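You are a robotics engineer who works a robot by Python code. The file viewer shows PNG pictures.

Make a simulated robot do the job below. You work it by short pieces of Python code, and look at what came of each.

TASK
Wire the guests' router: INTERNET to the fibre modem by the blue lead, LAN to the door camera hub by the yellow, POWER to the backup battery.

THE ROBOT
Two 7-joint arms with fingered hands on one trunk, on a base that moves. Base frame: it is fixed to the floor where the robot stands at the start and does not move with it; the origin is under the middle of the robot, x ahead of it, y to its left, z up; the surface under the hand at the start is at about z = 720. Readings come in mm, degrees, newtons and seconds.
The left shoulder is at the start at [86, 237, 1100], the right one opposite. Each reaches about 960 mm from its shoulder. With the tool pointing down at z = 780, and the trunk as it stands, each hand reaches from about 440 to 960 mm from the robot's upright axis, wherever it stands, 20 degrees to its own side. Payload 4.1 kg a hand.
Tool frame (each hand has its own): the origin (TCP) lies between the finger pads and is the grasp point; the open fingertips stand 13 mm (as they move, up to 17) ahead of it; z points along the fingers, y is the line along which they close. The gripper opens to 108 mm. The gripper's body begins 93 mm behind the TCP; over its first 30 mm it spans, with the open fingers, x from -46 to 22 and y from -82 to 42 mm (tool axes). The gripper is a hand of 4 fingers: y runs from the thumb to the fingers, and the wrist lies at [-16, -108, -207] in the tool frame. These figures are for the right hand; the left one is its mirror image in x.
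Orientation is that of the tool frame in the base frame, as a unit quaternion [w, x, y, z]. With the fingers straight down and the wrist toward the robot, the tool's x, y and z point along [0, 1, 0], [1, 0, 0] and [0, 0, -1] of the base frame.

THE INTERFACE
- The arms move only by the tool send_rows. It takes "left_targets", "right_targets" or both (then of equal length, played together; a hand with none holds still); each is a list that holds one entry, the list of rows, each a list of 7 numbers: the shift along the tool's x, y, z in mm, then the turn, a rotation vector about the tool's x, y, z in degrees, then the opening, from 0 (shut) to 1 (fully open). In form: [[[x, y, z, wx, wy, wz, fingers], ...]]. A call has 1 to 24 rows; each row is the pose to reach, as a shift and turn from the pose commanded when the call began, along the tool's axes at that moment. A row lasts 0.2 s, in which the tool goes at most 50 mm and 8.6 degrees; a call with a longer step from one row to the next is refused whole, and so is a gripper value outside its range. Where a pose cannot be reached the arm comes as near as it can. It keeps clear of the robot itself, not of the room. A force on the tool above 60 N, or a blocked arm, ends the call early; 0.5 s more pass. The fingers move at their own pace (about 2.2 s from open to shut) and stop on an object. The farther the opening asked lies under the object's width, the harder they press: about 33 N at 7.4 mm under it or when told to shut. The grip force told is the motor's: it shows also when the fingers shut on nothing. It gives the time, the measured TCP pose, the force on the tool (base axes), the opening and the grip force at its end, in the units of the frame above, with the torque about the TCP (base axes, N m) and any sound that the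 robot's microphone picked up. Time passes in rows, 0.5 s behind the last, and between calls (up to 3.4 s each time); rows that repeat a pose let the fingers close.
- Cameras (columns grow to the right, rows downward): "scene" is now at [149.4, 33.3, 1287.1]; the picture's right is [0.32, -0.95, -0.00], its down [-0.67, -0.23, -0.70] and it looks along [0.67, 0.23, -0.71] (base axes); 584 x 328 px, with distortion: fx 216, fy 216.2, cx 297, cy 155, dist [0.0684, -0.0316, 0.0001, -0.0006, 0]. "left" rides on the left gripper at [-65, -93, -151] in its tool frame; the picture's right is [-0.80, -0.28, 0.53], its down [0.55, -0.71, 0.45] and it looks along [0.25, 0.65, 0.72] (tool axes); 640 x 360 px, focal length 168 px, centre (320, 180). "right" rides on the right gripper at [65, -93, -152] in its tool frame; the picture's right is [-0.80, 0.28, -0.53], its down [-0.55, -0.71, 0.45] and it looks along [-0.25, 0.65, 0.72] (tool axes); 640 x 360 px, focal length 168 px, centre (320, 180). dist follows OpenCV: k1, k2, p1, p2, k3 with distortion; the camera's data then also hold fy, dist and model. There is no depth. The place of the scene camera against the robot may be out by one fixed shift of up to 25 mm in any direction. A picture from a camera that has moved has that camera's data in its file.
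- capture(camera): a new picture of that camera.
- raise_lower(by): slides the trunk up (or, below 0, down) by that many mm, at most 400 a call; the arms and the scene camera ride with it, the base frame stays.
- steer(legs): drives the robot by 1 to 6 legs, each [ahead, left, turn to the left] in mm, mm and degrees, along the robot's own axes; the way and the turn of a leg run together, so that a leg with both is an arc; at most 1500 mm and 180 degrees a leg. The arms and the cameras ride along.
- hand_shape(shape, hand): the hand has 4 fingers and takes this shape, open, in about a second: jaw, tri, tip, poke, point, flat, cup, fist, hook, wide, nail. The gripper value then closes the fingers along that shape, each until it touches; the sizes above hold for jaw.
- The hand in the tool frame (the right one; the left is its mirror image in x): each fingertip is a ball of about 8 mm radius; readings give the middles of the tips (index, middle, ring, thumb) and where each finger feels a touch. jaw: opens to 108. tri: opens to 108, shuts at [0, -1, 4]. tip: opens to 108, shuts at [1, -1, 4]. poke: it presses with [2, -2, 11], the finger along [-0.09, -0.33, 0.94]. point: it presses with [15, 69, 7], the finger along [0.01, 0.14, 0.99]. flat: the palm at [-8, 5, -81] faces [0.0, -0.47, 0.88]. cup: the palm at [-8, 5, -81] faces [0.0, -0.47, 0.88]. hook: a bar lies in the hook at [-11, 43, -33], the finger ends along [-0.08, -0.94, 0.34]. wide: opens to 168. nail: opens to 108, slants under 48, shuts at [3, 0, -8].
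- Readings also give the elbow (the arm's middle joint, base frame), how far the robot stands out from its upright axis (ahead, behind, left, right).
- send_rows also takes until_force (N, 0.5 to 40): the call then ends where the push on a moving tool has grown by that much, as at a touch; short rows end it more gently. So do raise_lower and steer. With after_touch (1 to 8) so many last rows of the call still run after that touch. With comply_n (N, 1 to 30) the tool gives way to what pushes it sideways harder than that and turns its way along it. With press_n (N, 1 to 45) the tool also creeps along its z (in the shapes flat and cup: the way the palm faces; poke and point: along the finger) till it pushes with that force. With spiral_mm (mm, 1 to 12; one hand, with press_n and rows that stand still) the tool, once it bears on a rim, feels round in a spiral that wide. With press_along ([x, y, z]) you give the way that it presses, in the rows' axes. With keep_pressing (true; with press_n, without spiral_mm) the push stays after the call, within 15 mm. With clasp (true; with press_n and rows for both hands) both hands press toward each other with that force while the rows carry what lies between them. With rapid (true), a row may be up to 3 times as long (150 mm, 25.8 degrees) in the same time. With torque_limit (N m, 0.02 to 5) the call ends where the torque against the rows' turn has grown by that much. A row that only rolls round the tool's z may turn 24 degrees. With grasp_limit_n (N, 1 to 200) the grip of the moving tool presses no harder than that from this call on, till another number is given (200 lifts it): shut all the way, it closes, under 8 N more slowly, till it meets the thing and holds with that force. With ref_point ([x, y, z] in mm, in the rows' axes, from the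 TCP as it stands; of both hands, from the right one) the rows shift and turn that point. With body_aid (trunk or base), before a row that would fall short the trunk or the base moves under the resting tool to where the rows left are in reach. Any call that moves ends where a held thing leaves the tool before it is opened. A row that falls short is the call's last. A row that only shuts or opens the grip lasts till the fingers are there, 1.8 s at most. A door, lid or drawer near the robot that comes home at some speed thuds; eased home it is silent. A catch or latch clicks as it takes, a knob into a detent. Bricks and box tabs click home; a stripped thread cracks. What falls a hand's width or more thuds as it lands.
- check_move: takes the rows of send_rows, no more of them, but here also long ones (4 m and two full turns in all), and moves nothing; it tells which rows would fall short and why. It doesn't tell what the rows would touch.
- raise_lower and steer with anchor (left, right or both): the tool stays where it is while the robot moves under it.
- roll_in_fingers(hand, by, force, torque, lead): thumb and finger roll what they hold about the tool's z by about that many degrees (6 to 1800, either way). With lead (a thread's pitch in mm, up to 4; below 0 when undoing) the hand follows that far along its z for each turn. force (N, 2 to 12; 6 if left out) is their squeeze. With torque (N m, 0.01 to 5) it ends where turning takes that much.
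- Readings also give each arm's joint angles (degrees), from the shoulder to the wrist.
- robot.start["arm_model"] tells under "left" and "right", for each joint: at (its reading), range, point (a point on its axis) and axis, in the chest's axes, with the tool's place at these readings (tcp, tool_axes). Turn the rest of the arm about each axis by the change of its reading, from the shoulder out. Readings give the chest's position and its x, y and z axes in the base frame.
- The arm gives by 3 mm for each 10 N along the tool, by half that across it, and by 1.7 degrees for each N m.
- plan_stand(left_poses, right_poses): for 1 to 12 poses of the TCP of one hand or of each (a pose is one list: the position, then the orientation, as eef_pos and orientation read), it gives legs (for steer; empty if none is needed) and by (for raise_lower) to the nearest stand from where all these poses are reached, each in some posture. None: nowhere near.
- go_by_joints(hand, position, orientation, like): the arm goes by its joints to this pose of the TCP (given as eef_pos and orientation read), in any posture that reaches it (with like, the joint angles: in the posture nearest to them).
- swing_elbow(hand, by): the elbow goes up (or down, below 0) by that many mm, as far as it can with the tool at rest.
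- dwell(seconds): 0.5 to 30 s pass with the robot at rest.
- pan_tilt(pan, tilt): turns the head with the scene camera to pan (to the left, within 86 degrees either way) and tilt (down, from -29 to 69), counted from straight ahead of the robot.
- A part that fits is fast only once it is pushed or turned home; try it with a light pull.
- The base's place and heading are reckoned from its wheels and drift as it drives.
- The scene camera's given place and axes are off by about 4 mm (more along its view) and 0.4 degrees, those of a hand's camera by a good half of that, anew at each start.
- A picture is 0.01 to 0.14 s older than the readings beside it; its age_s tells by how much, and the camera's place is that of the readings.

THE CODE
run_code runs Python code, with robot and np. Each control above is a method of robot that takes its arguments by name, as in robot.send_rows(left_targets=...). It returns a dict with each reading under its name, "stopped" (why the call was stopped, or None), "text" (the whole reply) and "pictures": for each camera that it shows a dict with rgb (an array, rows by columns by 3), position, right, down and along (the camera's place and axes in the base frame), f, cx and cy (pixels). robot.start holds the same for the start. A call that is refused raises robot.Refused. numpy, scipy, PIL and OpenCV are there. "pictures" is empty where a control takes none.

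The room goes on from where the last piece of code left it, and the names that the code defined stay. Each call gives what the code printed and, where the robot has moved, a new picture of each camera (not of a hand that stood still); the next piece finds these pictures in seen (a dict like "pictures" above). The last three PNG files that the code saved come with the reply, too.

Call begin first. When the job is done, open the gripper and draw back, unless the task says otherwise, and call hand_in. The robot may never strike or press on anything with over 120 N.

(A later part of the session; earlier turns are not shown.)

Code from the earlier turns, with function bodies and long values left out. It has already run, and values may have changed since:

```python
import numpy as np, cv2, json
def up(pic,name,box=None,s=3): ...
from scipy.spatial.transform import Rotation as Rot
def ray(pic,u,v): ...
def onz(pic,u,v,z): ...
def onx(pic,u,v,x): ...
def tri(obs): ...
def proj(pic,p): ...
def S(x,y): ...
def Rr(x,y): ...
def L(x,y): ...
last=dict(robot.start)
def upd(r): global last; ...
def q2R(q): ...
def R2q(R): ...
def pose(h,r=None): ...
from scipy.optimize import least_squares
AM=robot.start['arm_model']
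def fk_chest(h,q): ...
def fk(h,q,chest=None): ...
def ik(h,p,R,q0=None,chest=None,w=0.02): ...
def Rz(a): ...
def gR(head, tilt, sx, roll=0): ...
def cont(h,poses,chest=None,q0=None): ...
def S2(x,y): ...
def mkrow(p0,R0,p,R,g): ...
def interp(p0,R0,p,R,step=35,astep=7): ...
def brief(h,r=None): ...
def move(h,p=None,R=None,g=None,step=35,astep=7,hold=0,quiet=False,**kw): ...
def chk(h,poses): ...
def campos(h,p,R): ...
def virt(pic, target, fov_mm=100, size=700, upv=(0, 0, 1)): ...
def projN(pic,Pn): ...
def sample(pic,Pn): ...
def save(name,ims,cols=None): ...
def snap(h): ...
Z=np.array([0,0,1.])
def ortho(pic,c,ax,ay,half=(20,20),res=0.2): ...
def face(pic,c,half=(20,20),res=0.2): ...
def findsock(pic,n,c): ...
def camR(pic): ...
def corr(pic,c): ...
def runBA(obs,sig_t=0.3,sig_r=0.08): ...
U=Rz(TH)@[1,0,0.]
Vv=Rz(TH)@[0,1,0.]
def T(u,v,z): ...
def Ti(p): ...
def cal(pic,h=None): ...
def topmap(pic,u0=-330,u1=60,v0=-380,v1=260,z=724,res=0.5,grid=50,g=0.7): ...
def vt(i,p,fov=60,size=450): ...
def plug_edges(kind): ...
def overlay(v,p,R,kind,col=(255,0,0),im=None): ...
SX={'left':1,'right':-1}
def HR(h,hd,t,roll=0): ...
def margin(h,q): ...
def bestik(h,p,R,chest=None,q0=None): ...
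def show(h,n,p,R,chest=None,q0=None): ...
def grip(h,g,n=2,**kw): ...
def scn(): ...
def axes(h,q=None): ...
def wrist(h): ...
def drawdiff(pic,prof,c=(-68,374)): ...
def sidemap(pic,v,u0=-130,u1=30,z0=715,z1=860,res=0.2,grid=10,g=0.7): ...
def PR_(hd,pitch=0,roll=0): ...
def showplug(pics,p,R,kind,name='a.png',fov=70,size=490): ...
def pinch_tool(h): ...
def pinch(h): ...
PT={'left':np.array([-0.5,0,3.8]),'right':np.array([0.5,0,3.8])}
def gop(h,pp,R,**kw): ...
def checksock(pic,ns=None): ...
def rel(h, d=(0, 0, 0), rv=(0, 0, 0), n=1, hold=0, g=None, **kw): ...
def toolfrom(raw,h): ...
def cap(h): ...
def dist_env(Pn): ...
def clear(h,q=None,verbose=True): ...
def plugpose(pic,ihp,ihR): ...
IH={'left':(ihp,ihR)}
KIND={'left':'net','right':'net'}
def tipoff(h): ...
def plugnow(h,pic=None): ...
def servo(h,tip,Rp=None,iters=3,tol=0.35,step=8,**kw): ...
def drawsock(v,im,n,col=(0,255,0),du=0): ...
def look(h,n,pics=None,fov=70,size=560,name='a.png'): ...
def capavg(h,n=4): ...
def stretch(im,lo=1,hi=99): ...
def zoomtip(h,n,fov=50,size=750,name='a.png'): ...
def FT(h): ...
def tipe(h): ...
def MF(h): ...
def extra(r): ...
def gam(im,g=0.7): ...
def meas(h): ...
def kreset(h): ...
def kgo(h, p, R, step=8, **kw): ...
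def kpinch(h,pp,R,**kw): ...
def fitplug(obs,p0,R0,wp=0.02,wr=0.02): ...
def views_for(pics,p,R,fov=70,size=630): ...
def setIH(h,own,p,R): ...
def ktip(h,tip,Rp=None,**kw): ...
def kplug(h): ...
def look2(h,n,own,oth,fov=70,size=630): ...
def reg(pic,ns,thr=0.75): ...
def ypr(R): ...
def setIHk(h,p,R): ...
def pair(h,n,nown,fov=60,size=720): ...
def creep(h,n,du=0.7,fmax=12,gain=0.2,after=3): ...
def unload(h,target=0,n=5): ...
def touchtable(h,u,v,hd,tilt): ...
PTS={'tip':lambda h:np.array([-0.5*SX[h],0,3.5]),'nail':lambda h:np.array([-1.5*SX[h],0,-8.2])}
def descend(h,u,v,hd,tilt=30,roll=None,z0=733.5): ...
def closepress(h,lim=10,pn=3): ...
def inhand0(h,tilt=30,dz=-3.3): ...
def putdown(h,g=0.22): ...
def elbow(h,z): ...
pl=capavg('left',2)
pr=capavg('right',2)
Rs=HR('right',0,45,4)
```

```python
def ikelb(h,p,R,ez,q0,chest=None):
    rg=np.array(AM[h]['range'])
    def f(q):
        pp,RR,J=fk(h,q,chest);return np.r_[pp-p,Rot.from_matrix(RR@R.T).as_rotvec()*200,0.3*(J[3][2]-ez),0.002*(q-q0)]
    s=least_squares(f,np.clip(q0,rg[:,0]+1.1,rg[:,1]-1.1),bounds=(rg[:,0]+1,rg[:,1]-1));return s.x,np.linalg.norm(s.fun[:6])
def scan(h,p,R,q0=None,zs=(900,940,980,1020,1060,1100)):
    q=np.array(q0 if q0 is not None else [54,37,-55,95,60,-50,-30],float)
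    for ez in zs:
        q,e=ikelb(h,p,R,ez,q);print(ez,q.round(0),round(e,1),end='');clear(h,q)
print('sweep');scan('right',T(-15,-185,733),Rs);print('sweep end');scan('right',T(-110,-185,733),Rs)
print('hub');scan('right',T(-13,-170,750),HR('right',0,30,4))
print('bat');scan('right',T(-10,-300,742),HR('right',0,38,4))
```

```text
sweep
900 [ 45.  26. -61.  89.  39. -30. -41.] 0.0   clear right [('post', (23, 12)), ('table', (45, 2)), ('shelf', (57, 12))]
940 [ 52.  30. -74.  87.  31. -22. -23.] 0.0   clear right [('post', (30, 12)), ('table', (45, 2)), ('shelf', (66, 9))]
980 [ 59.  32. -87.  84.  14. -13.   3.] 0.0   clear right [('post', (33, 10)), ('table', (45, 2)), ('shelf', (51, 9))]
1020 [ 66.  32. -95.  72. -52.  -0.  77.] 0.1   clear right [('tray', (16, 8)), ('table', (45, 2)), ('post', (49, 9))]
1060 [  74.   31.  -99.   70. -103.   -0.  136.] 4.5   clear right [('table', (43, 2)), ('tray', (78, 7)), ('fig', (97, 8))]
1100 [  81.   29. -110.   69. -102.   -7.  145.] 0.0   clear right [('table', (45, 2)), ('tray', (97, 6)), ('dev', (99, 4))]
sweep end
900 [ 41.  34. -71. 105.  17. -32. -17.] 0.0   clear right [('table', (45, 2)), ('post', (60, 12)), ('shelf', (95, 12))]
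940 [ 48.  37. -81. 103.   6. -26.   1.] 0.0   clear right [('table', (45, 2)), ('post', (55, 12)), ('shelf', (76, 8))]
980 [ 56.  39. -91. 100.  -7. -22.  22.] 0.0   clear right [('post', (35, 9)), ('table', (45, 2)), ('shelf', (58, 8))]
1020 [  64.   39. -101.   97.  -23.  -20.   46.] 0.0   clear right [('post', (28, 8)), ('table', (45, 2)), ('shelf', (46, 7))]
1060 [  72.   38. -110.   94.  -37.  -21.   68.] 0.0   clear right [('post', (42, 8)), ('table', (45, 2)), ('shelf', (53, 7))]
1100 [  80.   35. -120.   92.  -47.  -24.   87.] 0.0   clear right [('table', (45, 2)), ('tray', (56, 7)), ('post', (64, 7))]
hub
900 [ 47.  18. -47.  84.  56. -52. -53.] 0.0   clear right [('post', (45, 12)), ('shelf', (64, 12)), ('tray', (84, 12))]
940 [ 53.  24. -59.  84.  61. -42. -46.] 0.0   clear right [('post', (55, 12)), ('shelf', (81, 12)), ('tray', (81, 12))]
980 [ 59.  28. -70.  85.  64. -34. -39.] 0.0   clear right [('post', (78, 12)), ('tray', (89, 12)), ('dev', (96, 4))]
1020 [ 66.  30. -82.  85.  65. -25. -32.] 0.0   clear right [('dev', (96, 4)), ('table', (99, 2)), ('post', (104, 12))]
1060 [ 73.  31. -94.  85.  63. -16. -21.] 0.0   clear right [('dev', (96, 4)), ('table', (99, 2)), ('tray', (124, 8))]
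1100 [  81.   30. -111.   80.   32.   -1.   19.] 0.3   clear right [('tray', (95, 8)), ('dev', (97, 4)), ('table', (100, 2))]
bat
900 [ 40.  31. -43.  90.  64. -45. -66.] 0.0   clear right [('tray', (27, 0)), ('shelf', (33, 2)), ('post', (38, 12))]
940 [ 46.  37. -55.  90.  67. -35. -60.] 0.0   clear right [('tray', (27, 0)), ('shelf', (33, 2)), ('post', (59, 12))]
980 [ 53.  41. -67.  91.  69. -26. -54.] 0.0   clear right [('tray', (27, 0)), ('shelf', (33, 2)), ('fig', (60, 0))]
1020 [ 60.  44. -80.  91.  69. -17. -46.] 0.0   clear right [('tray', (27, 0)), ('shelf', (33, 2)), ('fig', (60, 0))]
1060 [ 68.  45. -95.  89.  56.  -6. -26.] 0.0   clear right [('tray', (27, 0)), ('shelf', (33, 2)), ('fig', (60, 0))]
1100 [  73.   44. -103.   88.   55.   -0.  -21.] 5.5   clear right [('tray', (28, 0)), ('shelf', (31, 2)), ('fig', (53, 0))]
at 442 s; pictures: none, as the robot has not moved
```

```python
move('right',T(-100,-330,930),HR('right',-25,30));clear('right')
upd(robot.hand_shape(shape='tip',hand='left'));PT['left']=PTS['tip']('left');grip('left',0.08)
Rs=HR('left',0,45,-4)
scan('left',T(-15,-185,733),Rs,zs=(940,980,1020));scan('left',T(-110,-185,733),Rs,zs=(940,980,1020))
elbow('left',1000)
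gop('left',T(-50,-170,830),HR('left',5,45,-4),astep=6);clear('left')
```

```text
right pos [649.6, -107.1, 929.6] F [-0.2, 0.2, 0.1] M [-0.01, 0.0, 0.03] w 8.4 gf 0.0 q [89, 63, -101, 123, 37, -35, 29] elb [383, -475, 1222] stop=None ["right joints allow a turn about the tool's z of: [100.0, -20.0]"]
   err [ 3.2 -0.4 -0.4] 0.2
   clear right [('fig', (204, 4)), ('tray', (208, 2)), ('post', (218, 2))]
940 [ 47.  38. -73.  93.   8. -27.   3.] 0.0   clear left [('table', (45, 2)), ('cab', (77, 3)), ('dev', (99, 4))]
980 [ 54.  41. -85.  90.  -4. -22.  24.] 0.0   clear left [('table', (45, 2)), ('cab', (91, 11)), ('dev', (99, 4))]
1020 [ 62.  42. -96.  87. -18. -20.  47.] 0.0   clear left [('table', (45, 2)), ('dev', (99, 4)), ('cab', (107, 11))]
940 [ 44.  43. -80. 107.  -7. -36.  18.] 0.0   clear left [('table', (45, 2)), ('cab', (62, 11)), ('diff', (175, 3))]
980 [ 52.  44. -90. 106. -14. -35.  33.] 0.0   clear left [('table', (45, 2)), ('cab', (74, 11)), ('diff', (165, 3))]
1020 [  60.   45. -101.  104.  -21.  -35.   47.] 0.0   clear left [('table', (45, 2)), ('cab', (98, 11)), ('diff', (169, 3))]
   elbow [ 235.  566. 1010.] [ 30.  66. -39. 128.  40. -55.  -7.] []
   clear left [('cab', (158, 12)), ('diff', (208, 12)), ('table', (230, 2))]
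left pos [673.8, 58.0, 832.2] F [-0.1, 0.2, -0.1] M [0.03, 0.01, 0.0] w 8.1 gf 0.0 q [38, 36, -54, 114, 16, -53, -13] elb [328, 419, 903] stop=None ["left joints allow a turn about the tool's z of: [120.0, -70.0]"]
   err [ 0.4 -0.1 -0.6] 0.5
   clear left [('cab', (44, 3)), ('table', (126, 11)), ('diff', (194, 3))]
at 451 s; pictures: scene, right, left
```

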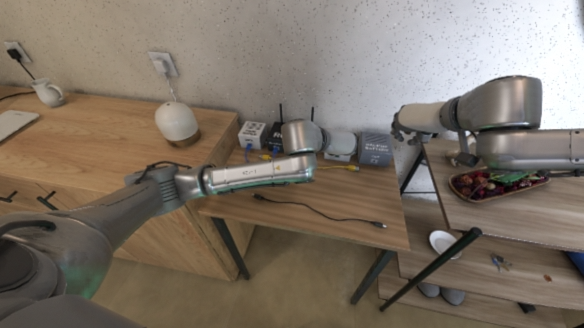

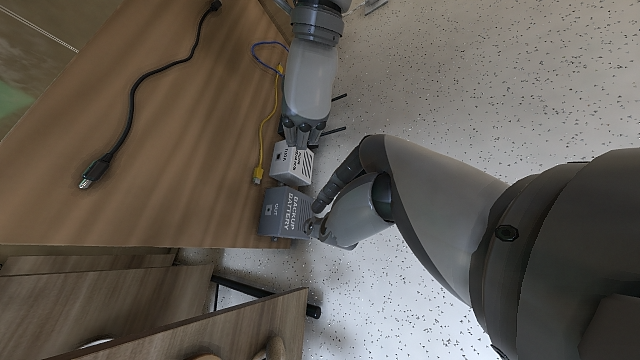

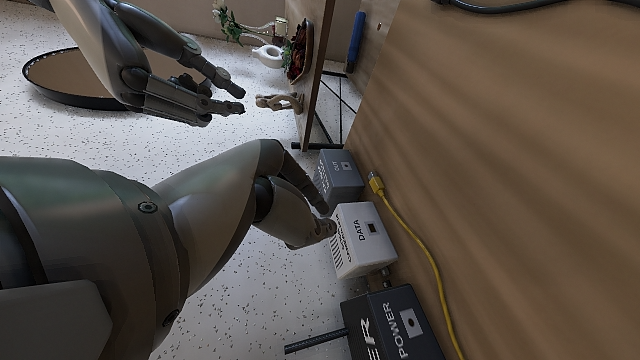

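```python
elbow('left',1030)
gop('left',T(-30,-183,775),Rs,step=12);clear('left')
kreset('left')
kpinch('left',T(-17,-183,750),Rs,until_force=3)
kpinch('left',T(-15,-183,736),Rs,until_force=3);clear('left')
rel('left',-9*Z,n=15,until_force=1.8);brief('left');print(Ti(pinch('left')))
rel('left',0.6*Z)
pl=cap('left');pr=cap('right')
save('a.png',[gam(virt(x,T(-25,-190,730),110,600)['rgb']) for x in(pl,pr)])
```

```text
elbow [ 378.  456. 1023.] [ 58.  48. -81. 112.   6. -42.  20.] []
   clear left [('cab', (132, 11)), ('table', (143, 2)), ('diff', (168, 3))]
left pos [697.0, 47.9, 778.9] F [-0.5, 0.7, -0.2] M [0.0, -0.03, 0.0] w 8.1 gf 0.1 q [55, 45, -82, 102, 5, -30, 16] elb [381, 440, 997] stop=None ["left joints allow a turn about the tool's z of: [60.0, -100.0]"]
   err [ 2.1 -0.1  1.1] 0.3
   clear left [('table', (93, 2)), ('cab', (109, 11)), ('dev', (142, 4))]
   meas-target [0.04 1.66 1.03] ang 0.3
   meas-target [ 0.55 -0.32 -0.06] ang 0.26
   clear left [('table', (52, 2)), ('cab', (90, 11)), ('dev', (107, 4))]
left pos [709.3, 50.2, 734.0] F [-0.2, -0.3, 0.5] M [0.03, -0.01, -0.01] w 8.1 gf 0.1 q [51, 41, -80, 94, 2, -26, 15] elb [371, 422, 959] stop=stopped in row 12 (left hand): the force on the tool changed by as much as was asked; the commanded pose now lies on the row's line, as far along as the tool got ['left_touch: [-, -, -, [-3.9, -17.0, 13.0]]', "left joints allow a turn about the tool's z of: [60.0, -70.0]", "stopped in row 12 (left hand): the force on the tool changed by as much as was asked; the commanded pose now lies on the row's line, as far along as the tool got"]
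[ -14.85 -181.95  731.24]
at 460 s; pictures: scene, left, a.png
```

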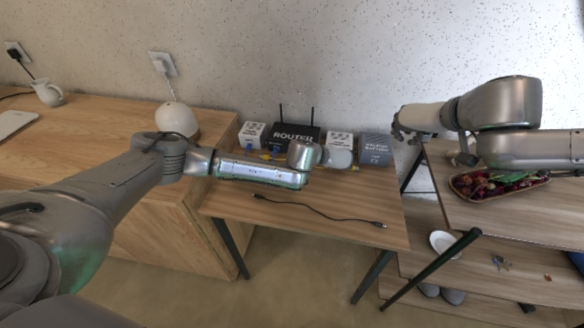

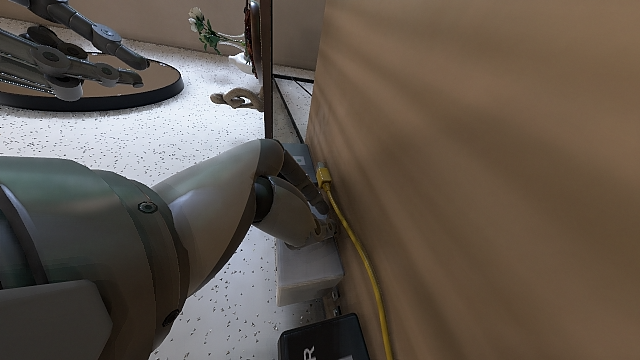

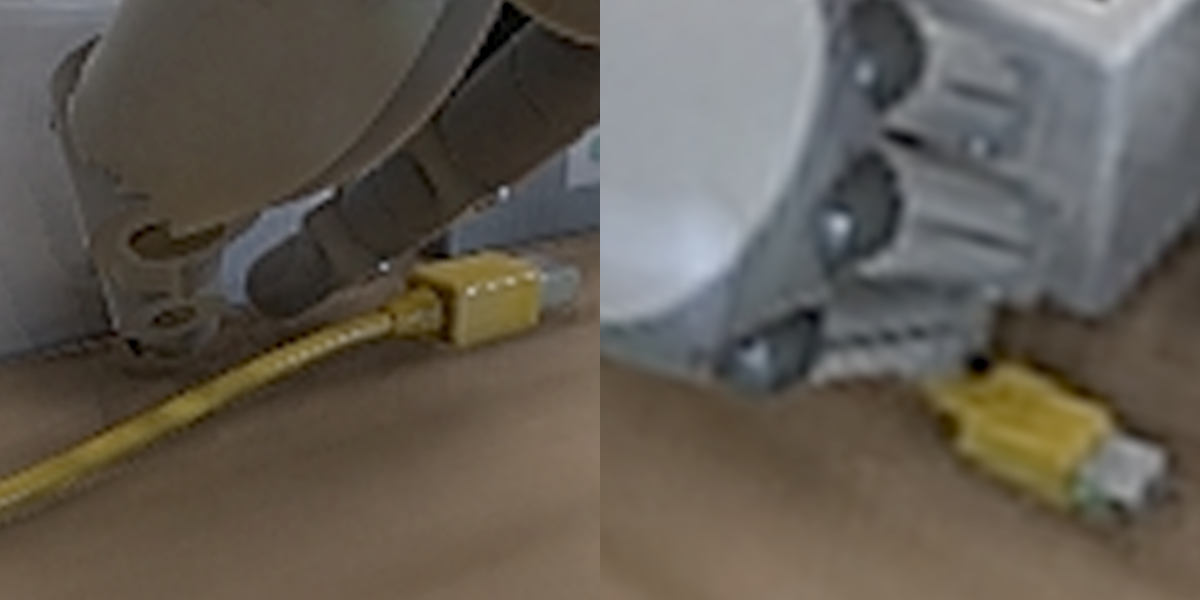

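```python
rel('left',-55*U-4*Vv,n=14,until_force=4);brief('left');clear('left')
pr=cap('right');a=topmap(pr,-220,20,-350,130,res=0.6)
rel('left',-45*U-4*Vv,n=12,until_force=4);brief('left');clear('left')
pr=cap('right');save('a.png',[a,topmap(pr,-220,20,-350,130,res=0.6)],1)
```

```text
left pos [655.0, 40.0, 733.5] F [0.1, 0.6, 0.4] M [0.0, 0.0, -0.01] w 8.1 gf 0.1 q [46, 42, -79, 103, -3, -33, 16] elb [353, 434, 948] stop=None ["left joints allow a turn about the tool's z of: [70.0, -90.0]"]
   clear left [('table', (48, 2)), ('cab', (73, 11)), ('dev', (155, 4))]
left pos [611.8, 30.3, 733.7] F [0.6, 0.3, 0.3] M [0.01, 0.01, 0.01] w 8.1 gf 0.1 q [43, 42, -79, 109, -6, -39, 16] elb [334, 440, 933] stop=None ["left joints allow a turn about the tool's z of: [150.0, -100.0]"]
   clear left [('table', (48, 2)), ('cab', (63, 13)), ('diff', (178, 3))]
at 467 s; pictures: scene, left, a.png
```

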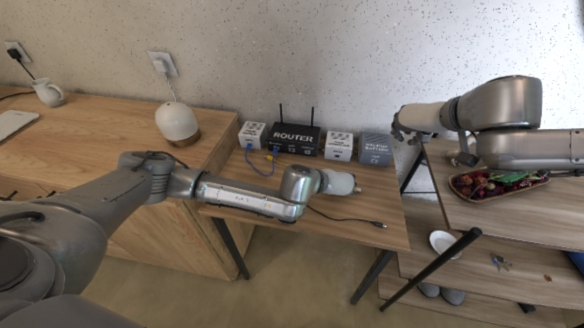

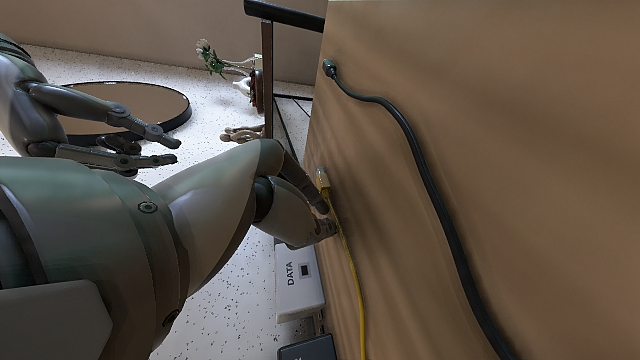

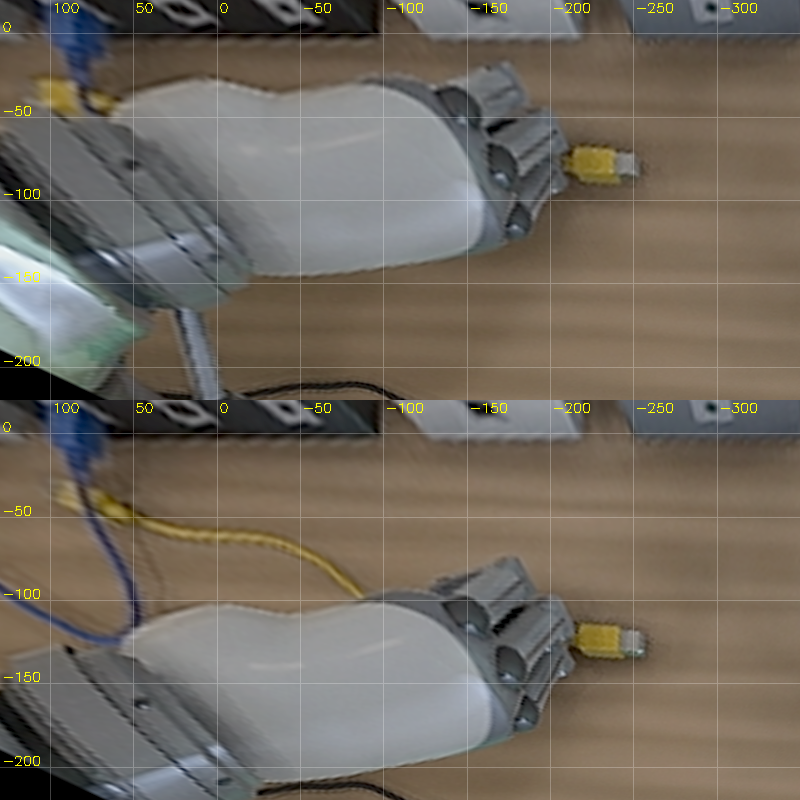

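```python
rel('left',8*U+15*Z,n=3);rel('left',60*Z,n=3);elbow('left',1050)
move('left',T(-70,40,900),HR('left',15,40));clear('left')
upd(robot.hand_shape(shape='nail',hand='right'));PT['right']=PTS['nail']('right');grip('right',0.27);KIND['right']='net'
move('right',T(-120,-250,850),HR('right',-60,30));clear('right')
gop('right',T(-124,-228,780),HR('right',-93,30,4),astep=6);clear('right')
pr=capavg('right',2);pl=capavg('left',2)
showplug([pr,pl],T(-124,-228,726.5),PR_(-93),'net');save('b.png',topmap(pl))
```

```text
elbow [ 396.  449. 1057.] [ 64.  49. -96. 116.  -7. -41.  36.] []
   clear left [('table', (123, 2)), ('cab', (143, 11)), ('diff', (179, 3))]
left pos [632.1, 262.3, 899.3] F [-0.4, 0.4, 0.1] M [-0.03, 0.01, 0.0] w 8.1 gf 0.0 q [76, 81, -101, 126, 11, -29, 33] elb [278, 566, 1192] stop=None ["left joints allow a turn about the tool's z of: [40.0, -190.0]"]
   err [ 3.3 -1.8 -0.7] 0.3
   clear left [('cab', (212, 1)), ('diff', (230, 7)), ('table', (234, 2))]
right pos [616.2, -28.3, 849.5] F [-0.4, -0.2, -0.5] M [-0.01, 0.02, 0.03] w 29.9 gf 0.1 q [80, 38, -97, 119, 27, -80, 66] elb [457, -355, 1124] stop=None ["right joints allow a turn about the tool's z of: [100.0, -230.0]"]
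   err [-0.2  1.6 -0.5] 0.4
   clear right [('post', (188, 10)), ('tray', (203, 12)), ('table', (208, 2))]
right pos [611.0, -15.4, 775.1] F [0.3, 0.2, 0.2] M [0.0, 0.01, 0.05] w 29.9 gf 0.0 q [72, 22, -95, 103, 29, -102, 88] elb [454, -267, 1039] stop=None ["right joints allow a turn about the tool's z of: [90.0, -180.0]"]
   err [ 0.6 -1.4  1.4] 0.7
   clear right [('table', (129, 2)), ('post', (143, 11)), ('tray', (151, 12))]
at 479 s; pictures: scene, right, left, a.png, b.png
```

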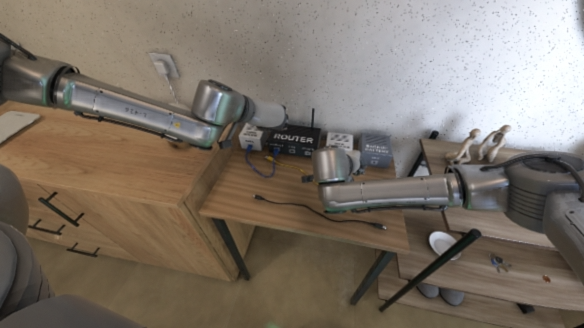

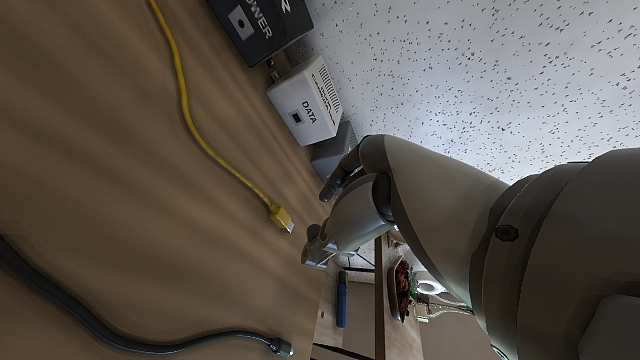

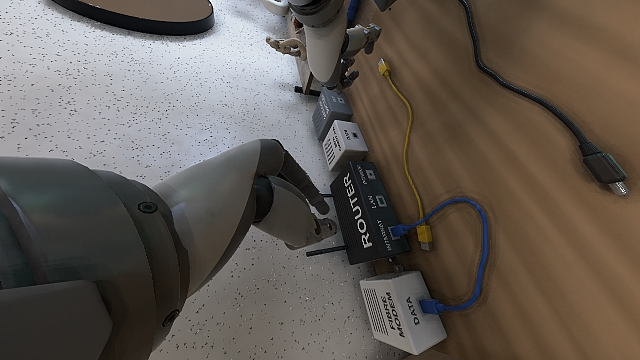

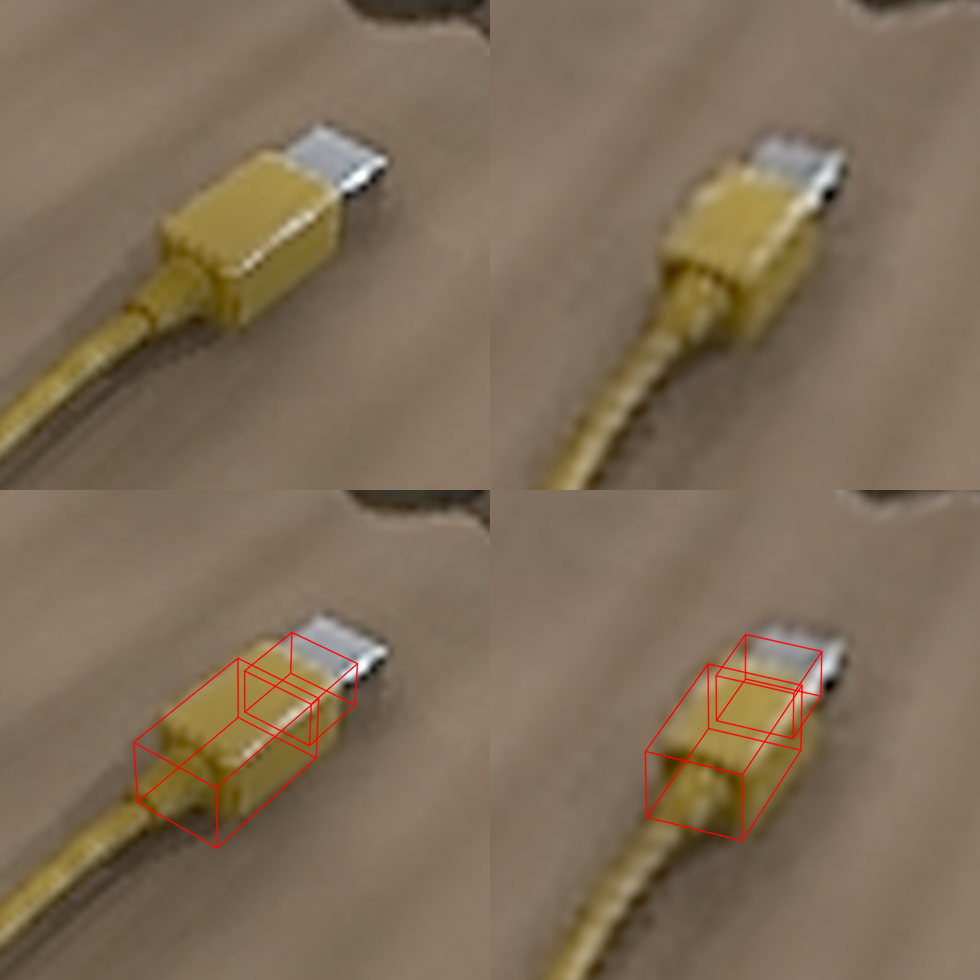

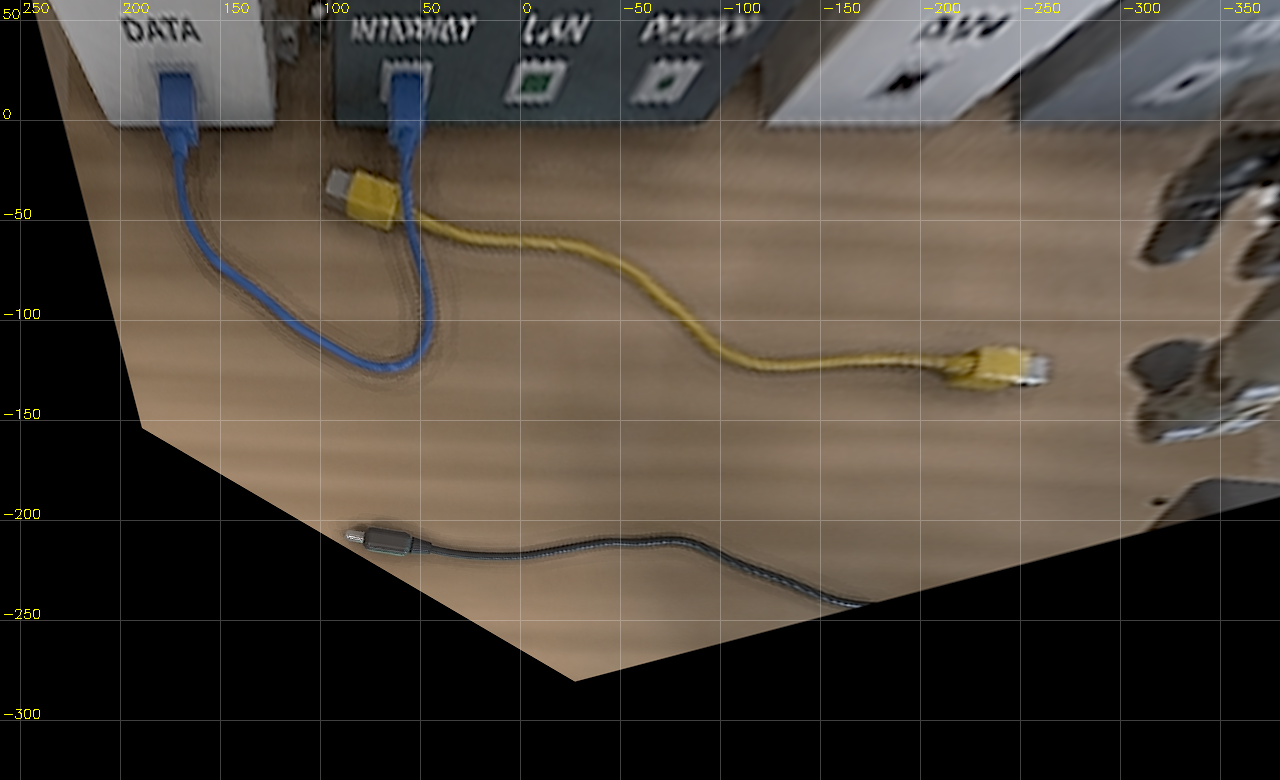

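```python
gop('right',T(-125.5,-231.5,756),HR('right',-94,30,4),step=15)
descend('right',-125.5,-231.5,-94);clear('right')
closepress('right',10)
rel('right',10*Z,n=3,hold=1,grasp_limit_n=25);brief('right')
prA=capavg('right',2)
gop('right',T(-150,-290,741),HR('right',-98,30,4),step=8,until_force=5);clear('right')
gop('right',T(-172,-342,741),HR('right',-98,30,4),step=8,until_force=5);clear('right')
prB=capavg('right',2)
IH['right']=inhand0('right',dz=-3.5)
t=[]
for x in(prA,prB):
    p,R=plugpose(x,*IH['right']);v=virt(x,p,60,500,R[:,2]);t.append(overlay(v,p,R,'net'))
save('a.png',t);save('b.png',topmap(cap('left')))
```

```text
right pos [608.5, -16.8, 749.9] F [0.4, -0.1, -0.6] M [0.01, 0.03, 0.0] w 29.9 gf 0.0 q [70, 20, -97, 99, 28, -102, 90] elb [450, -261, 1026] stop=None ["right joints allow a turn about the tool's z of: [90.0, -170.0]"]
   err [-0.8  0.9  0.2] 0.5
   meas-target [0.49 0.86 0.6 ] ang 0.27
   meas-target [-0.19  0.21 -0.11] ang 0.31
   meas-target [-0.77  0.07 -0.29] ang 0.38
right pos [608.7, -17.3, 723.6] F [0.0, 0.2, 0.3] M [0.02, 0.01, -0.01] w 29.9 gf 0.1 q [68, 19, -98, 97, 26, -99, 90] elb [446, -260, 1008] stop=stopped in row 10 (right hand): the force on the tool changed by as much as was asked; the commanded pose now lies on the row's line, as far along as the tool got ['right_touch: [-, -, -, [5.0, -18.7, -0.1]]', "right joints allow a turn about the tool's z of: [100.0, -170.0]", "stopped in row 10 (right hand): the force on the tool changed by as much as was asked; the commanded pose now lies on the row's line, as far along as the tool got"]
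pinch [-126.21 -231.17  730.06]
   clear right [('table', (77, 2)), ('post', (120, 13)), ('shelf', (132, 12))]
right pos [608.5, -16.8, 722.0] F [-0.2, -0.1, 3.1] M [0.04, 0.03, 0.01] w 12.6 gf 10.2 q [68, 19, -98, 96, 26, -99, 90] elb [445, -260, 1009] stop=None ['right_touch: [[2.4, 7.1, -8.7], -, -, [1.9, -8.1, -6.2]]', "right joints allow a turn about the tool's z of: [100.0, -160.0]"]
[[3.3, 12.5, -7.8], [-9.1, -2.9, -63.0], [-27.7, -5.7, -71.2], [1.6, -13.3, -8.5]] [-126.48 -229.76  727.82]
right pos [607.2, -17.4, 731.4] F [-0.2, -0.3, -0.8] M [-0.02, 0.0, 0.01] w 10.7 gf 25.2 q [69, 19, -98, 97, 27, -100, 90] elb [446, -260, 1009] stop=None ['right_touch: [[1.3, 6.2, -6.7], -, -, [-1.0, -7.9, -5.3]]', "right joints allow a turn about the tool's z of: [100.0, -170.0]"]
right pos [594.7, -79.0, 735.9] F [0.4, -0.3, -0.3] M [-0.01, -0.04, 0.0] w 9.3 gf 24.9 q [66, 27, -97, 105, 25, -104, 93] elb [440, -311, 1012] stop=None ['right_touch: [[2.4, 7.2, -6.8], -, -, [0.0, -8.5, -6.2]]', "right joints allow a turn about the tool's z of: [80.0, -250.0]"]
   err [ 2.6 -0.1  1.2] 0.2
   clear right [('table', (87, 2)), ('post', (98, 12)), ('shelf', (123, 12))]
right pos [575.9, -132.6, 734.7] F [-0.1, 0.1, -0.4] M [-0.02, 0.02, 0.01] w 9.2 gf 24.9 q [64, 34, -99, 113, 22, -104, 94] elb [425, -364, 1018] stop=None ['right_touch: [[3.5, 7.2, -6.7], -, -, [0.3, -7.5, -6.4]]', "right joints allow a turn about the tool's z of: [70.0, -260.0]"]
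   err [-1.1  0.6  0. ] 0.4
   clear right [('table', (85, 2)), ('post', (93, 12)), ('shelf', (129, 12))]
at 495 s; pictures: scene, right, a.png, b.png
```

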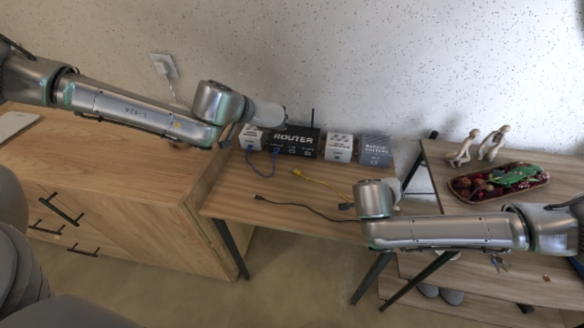

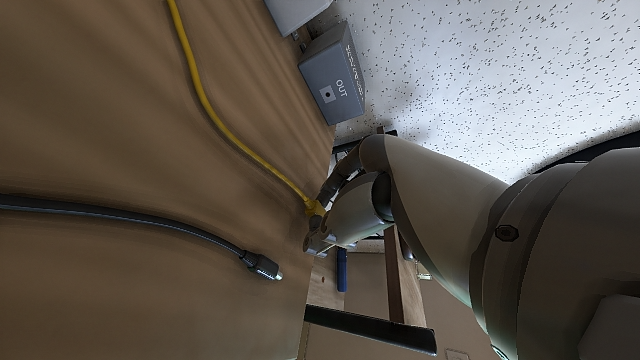

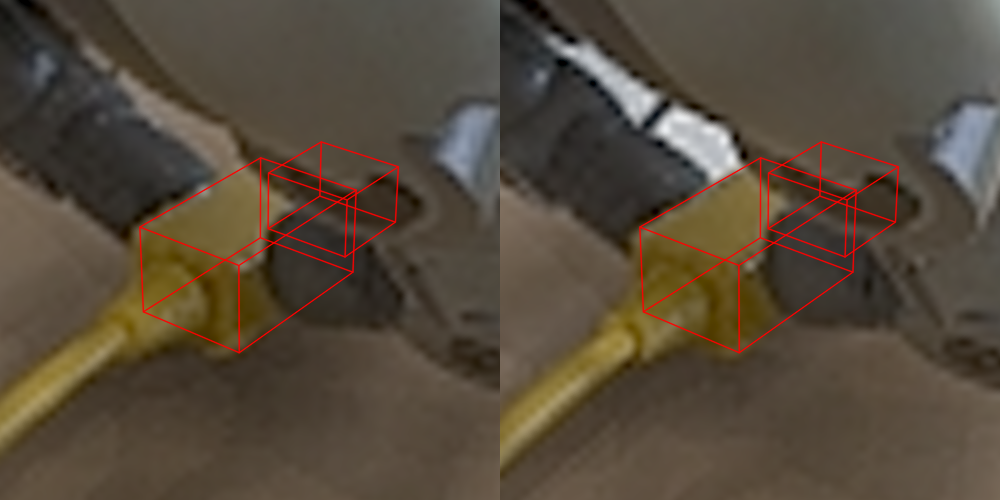

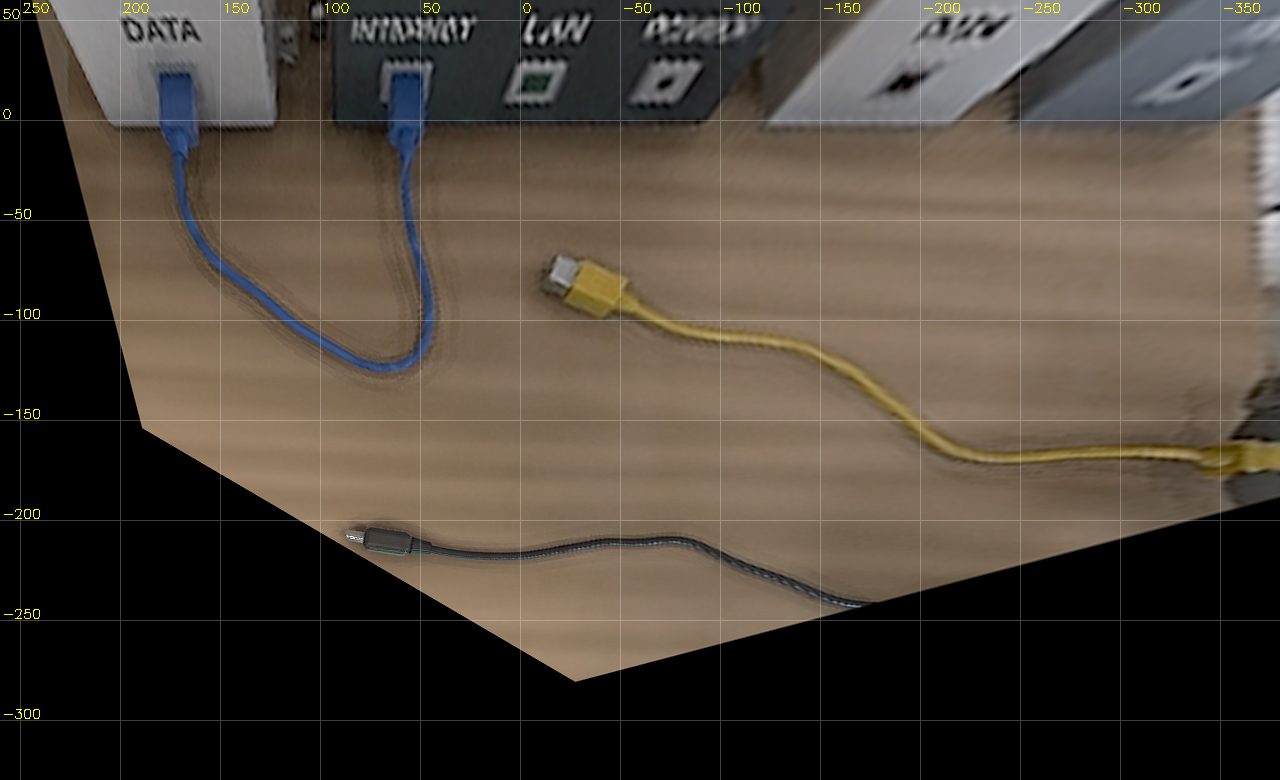

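```python
gop('right',T(-160,-335,739),HR('right',-92,30,4),step=8,until_force=5)
putdown('right',0.27)
move('right',T(-150,-320,830),HR('right',-65,30));clear('right')
move('right',T(-70,-290,880),HR('right',-15,35));clear('right')
grip('left',0.3);KIND['left']='net'
pl=cap('left');save('b.png',topmap(pl))
gop('left',T(-86,-37,790),HR('left',62,30,-4),astep=6);clear('left')
pl=capavg('left',2);pr=capavg('right',2)
showplug([pl,pr],T(-86,-37,726.5),PR_(62),'net')
```

```text
right pos [587.7, -124.9, 732.8] F [-0.3, -0.5, -0.6] M [0.01, 0.01, 0.01] w 9.2 gf 24.8 q [66, 35, -101, 112, 19, -98, 91] elb [430, -367, 1027] stop=None ['right_touch: [[3.6, 7.1, -6.9], -, -, [-0.4, -7.3, -6.3]]', "right joints allow a turn about the tool's z of: [70.0, -260.0]"]
   err [-0.8 -0.2  0.1] 0.3
right pos [589.2, -124.9, 724.1] F [0.2, -0.2, 0.3] M [0.0, 0.0, 0.0] w 9.7 gf 24.7 q [65, 35, -101, 111, 19, -97, 91] elb [423, -366, 1023] stop=stopped in row 17 (right hand): the force on the tool changed by as much as was asked; the commanded pose now lies on the row's line, as far along as the tool got ['right_touch: [[3.4, 8.6, -7.7], -, -, [0.1, -7.0, -5.9]]', "right joints allow a turn about the tool's z of: [70.0, -260.0]", "stopped in row 17 (right hand): the force on the tool changed by as much as was asked; the commanded pose now lies on the row's line, as far along as the tool got"]
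right pos [586.8, -124.6, 753.4] F [-0.1, 0.2, 0.6] M [-0.01, 0.0, 0.01] w 29.7 gf 0.1 q [67, 36, -99, 115, 21, -100, 90] elb [428, -375, 1034] stop=None ["right joints allow a turn about the tool's z of: [70.0, -260.0]"]
right pos [598.6, -104.4, 829.8] F [0.1, 0.0, -0.2] M [0.0, -0.01, -0.04] w 29.7 gf 0.0 q [76, 46, -100, 125, 22, -81, 70] elb [430, -408, 1116] stop=None ["right joints allow a turn about the tool's z of: [90.0, -240.0]"]
   err [ 3.  -1.2 -0.2] 0.3
   clear right [('post', (167, 8)), ('table', (188, 2)), ('shelf', (194, 7))]
right pos [669.7, -63.6, 880.6] F [-0.7, -0.1, -0.1] M [0.0, 0.01, -0.02] w 28.9 gf 0.1 q [85, 55, -105, 113, 21, -26, 31] elb [412, -446, 1187] stop=None ["right joints allow a turn about the tool's z of: [170.0, -40.0]"]
   err [-1.4 -0.4  0.6] 0.4
   clear right [('tray', (157, 1)), ('post', (170, 1)), ('fig', (176, 4))]
left pos [621.1, 184.1, 791.6] F [-0.5, -0.3, -1.0] M [-0.07, 0.0, -0.01] w 31.7 gf 0.0 q [63, 51, -93, 120, 13, -83, 71] elb [385, 462, 1062] stop=None ["left joints allow a turn about the tool's z of: [170.0, -50.0]"]
   err [-1.  -0.4 -1.7] 0.3
   clear left [('table', (143, 2)), ('cab', (153, 11)), ('diff', (180, 3))]
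at 511 s; pictures: scene, right, left, b.png, a.png
```

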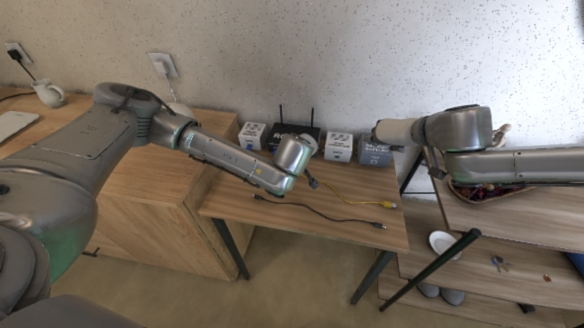

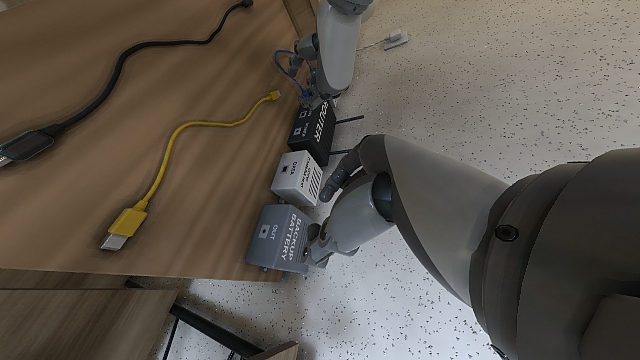

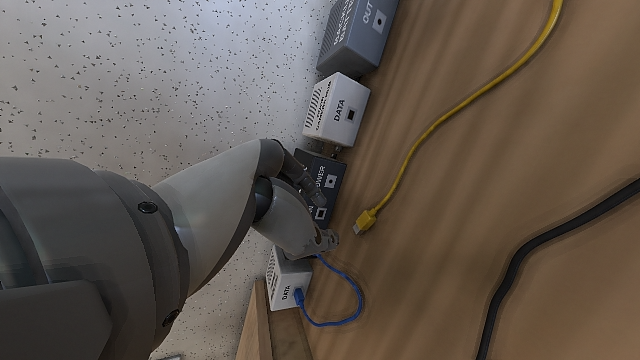

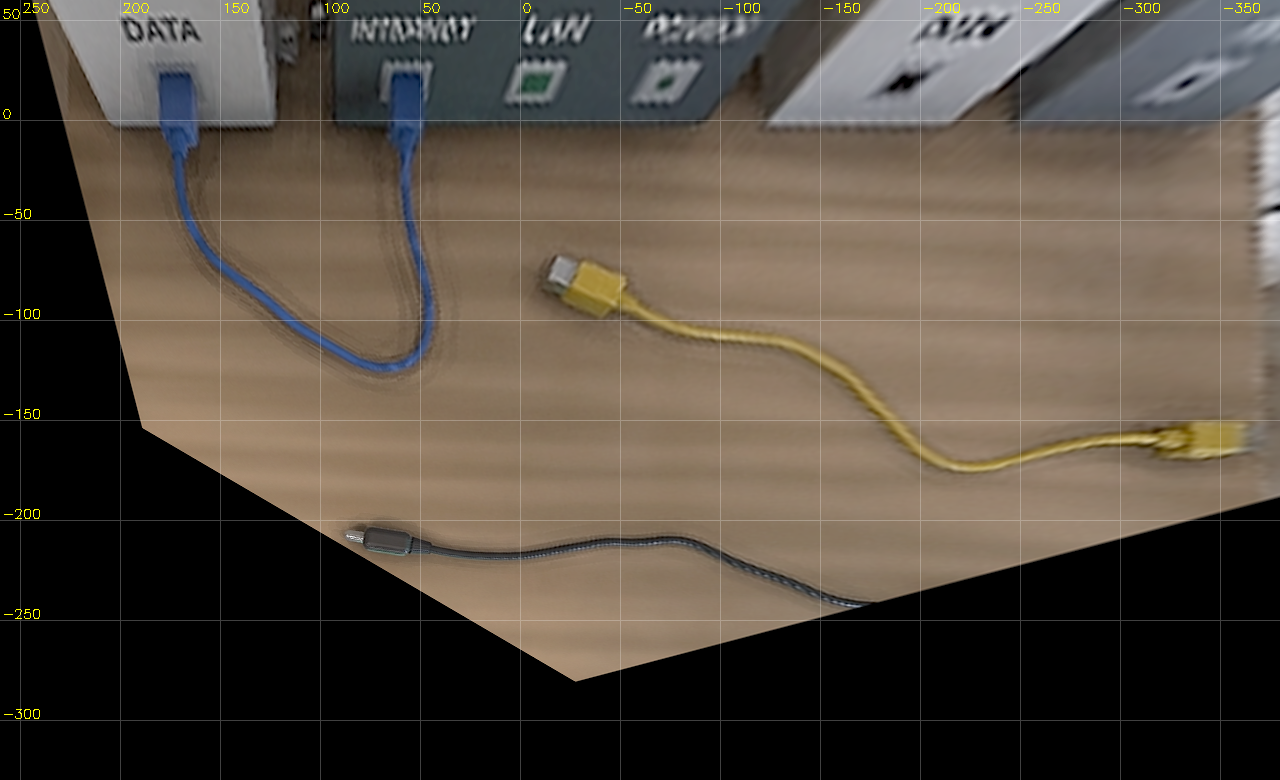

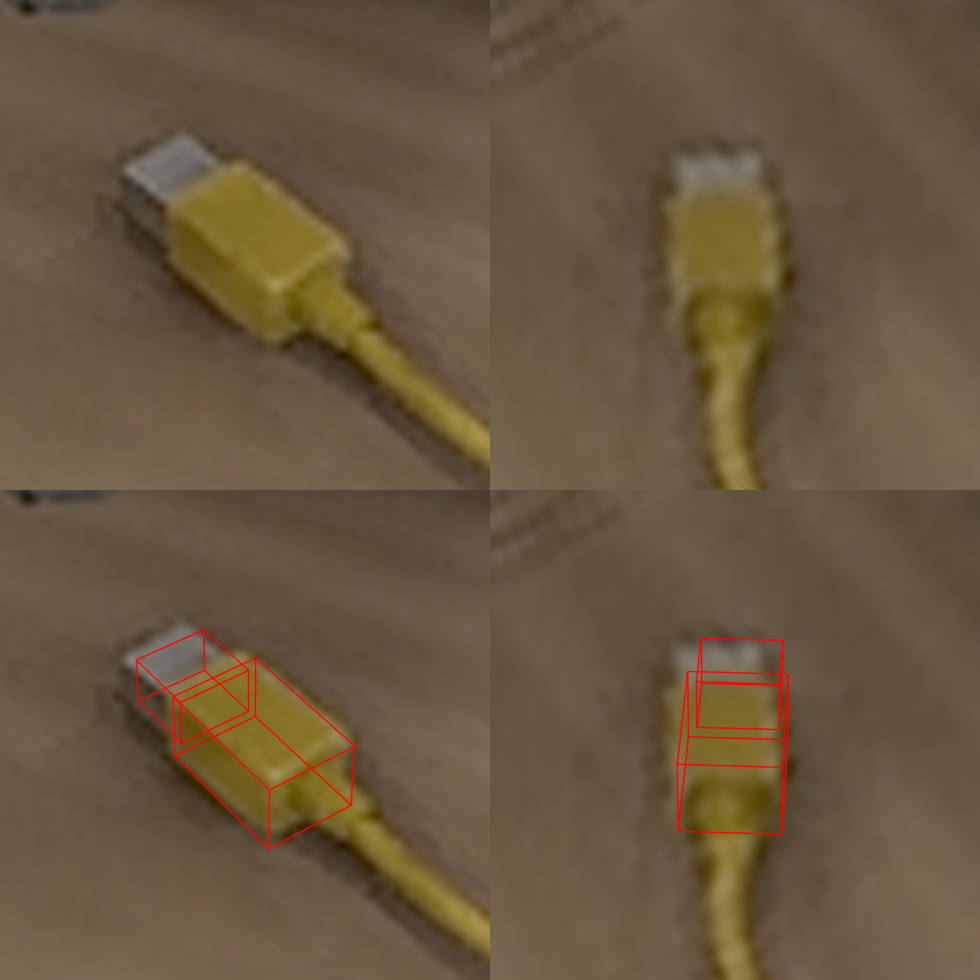

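```python
gop('left',T(-86.8,-37.5,756),HR('left',66,30,-4),step=15)
descend('left',-86.8,-37.5,66);clear('left')
pl=capavg('left',2)
closepress('left',12,2)
rel('left',12*Z,n=3,hold=1,grasp_limit_n=28);brief('left');print(last['left_fingertips'])
plA=capavg('left',2)
def inhand0(h,tilt=30,dz=-3.3,dx=2):
    R0=gR(0,tilt,SX[h],-4*SX[h]);return PT[h]+R0.T@np.array([dx,0,dz]),R0.T
IH['left']=inhand0('left')
t=[]
for x in(pl,plA):
    p,R=plugpose(x,*IH['left']);v=virt(x,p,60,500,R[:,2]);t.append(overlay(v,p,R,'net'))
save('a.png',t)
```

```text
left pos [621.6, 185.1, 759.6] F [-0.3, 0.2, -0.4] M [0.02, 0.02, -0.02] w 31.7 gf 0.1 q [61, 48, -94, 116, 11, -84, 74] elb [389, 448, 1036] stop=None ["left joints allow a turn about the tool's z of: [170.0, -50.0]"]
   err [0.1 1.2 0.3] 0.2
   meas-target [-0.1  -0.8   1.65] ang 0.31
   meas-target [ 0.95 -0.01  0.11] ang 0.09
   meas-target [0.23 0.44 0.24] ang 0.09
left pos [621.7, 184.3, 734.2] F [0.2, 0.4, 0.3] M [0.0, 0.02, -0.01] w 31.8 gf 0.1 q [59, 46, -94, 112, 9, -83, 74] elb [385, 440, 1020] stop=stopped in row 7 (left hand): the force on the tool changed by as much as was asked; the commanded pose now lies on the row's line, as far along as the tool got ["left joints allow a turn about the tool's z of: [160.0, -50.0]", "stopped in row 7 (left hand): the force on the tool changed by as much as was asked; the commanded pose now lies on the row's line, as far along as the tool got"]
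pinch [-86.57 -37.21 731.41]
   clear left [('table', (87, 2)), ('cab', (119, 11)), ('diff', (170, 3))]
left pos [621.7, 184.3, 733.9] F [0.4, 0.4, 1.8] M [0.04, 0.05, -0.01] w 11.9 gf 11.9 q [59, 46, -94, 112, 9, -83, 74] elb [385, 440, 1020] stop=None ['left_touch: [[-1.3, 9.2, 3.7], -, -, [-1.3, -7.9, 5.1]]', "left joints allow a turn about the tool's z of: [160.0, -50.0]"]
[[-1.5, 14.4, 4.2], [8.6, -2.6, -62.8], [27.8, -4.5, -70.2], [0.2, -12.4, 3.0]] [-85.64 -37.58 730.53]
left pos [620.8, 182.7, 744.7] F [-0.7, 0.3, -0.1] M [-0.02, 0.01, -0.02] w 11.3 gf 12.7 q [59, 47, -94, 114, 10, -84, 74] elb [388, 443, 1024] stop=None ['left_touch: [[-1.3, 9.0, 3.7], -, -, [-0.6, -6.9, 3.4]]', "left joints allow a turn about the tool's z of: [160.0, -90.0]"]
[[-1.5, 14.4, 4.2], [8.6, -1.8, -63.9], [27.3, -5.0, -71.7], [0.2, -12.4, 3.0]]
at 521 s; pictures: scene, left, a.png
```

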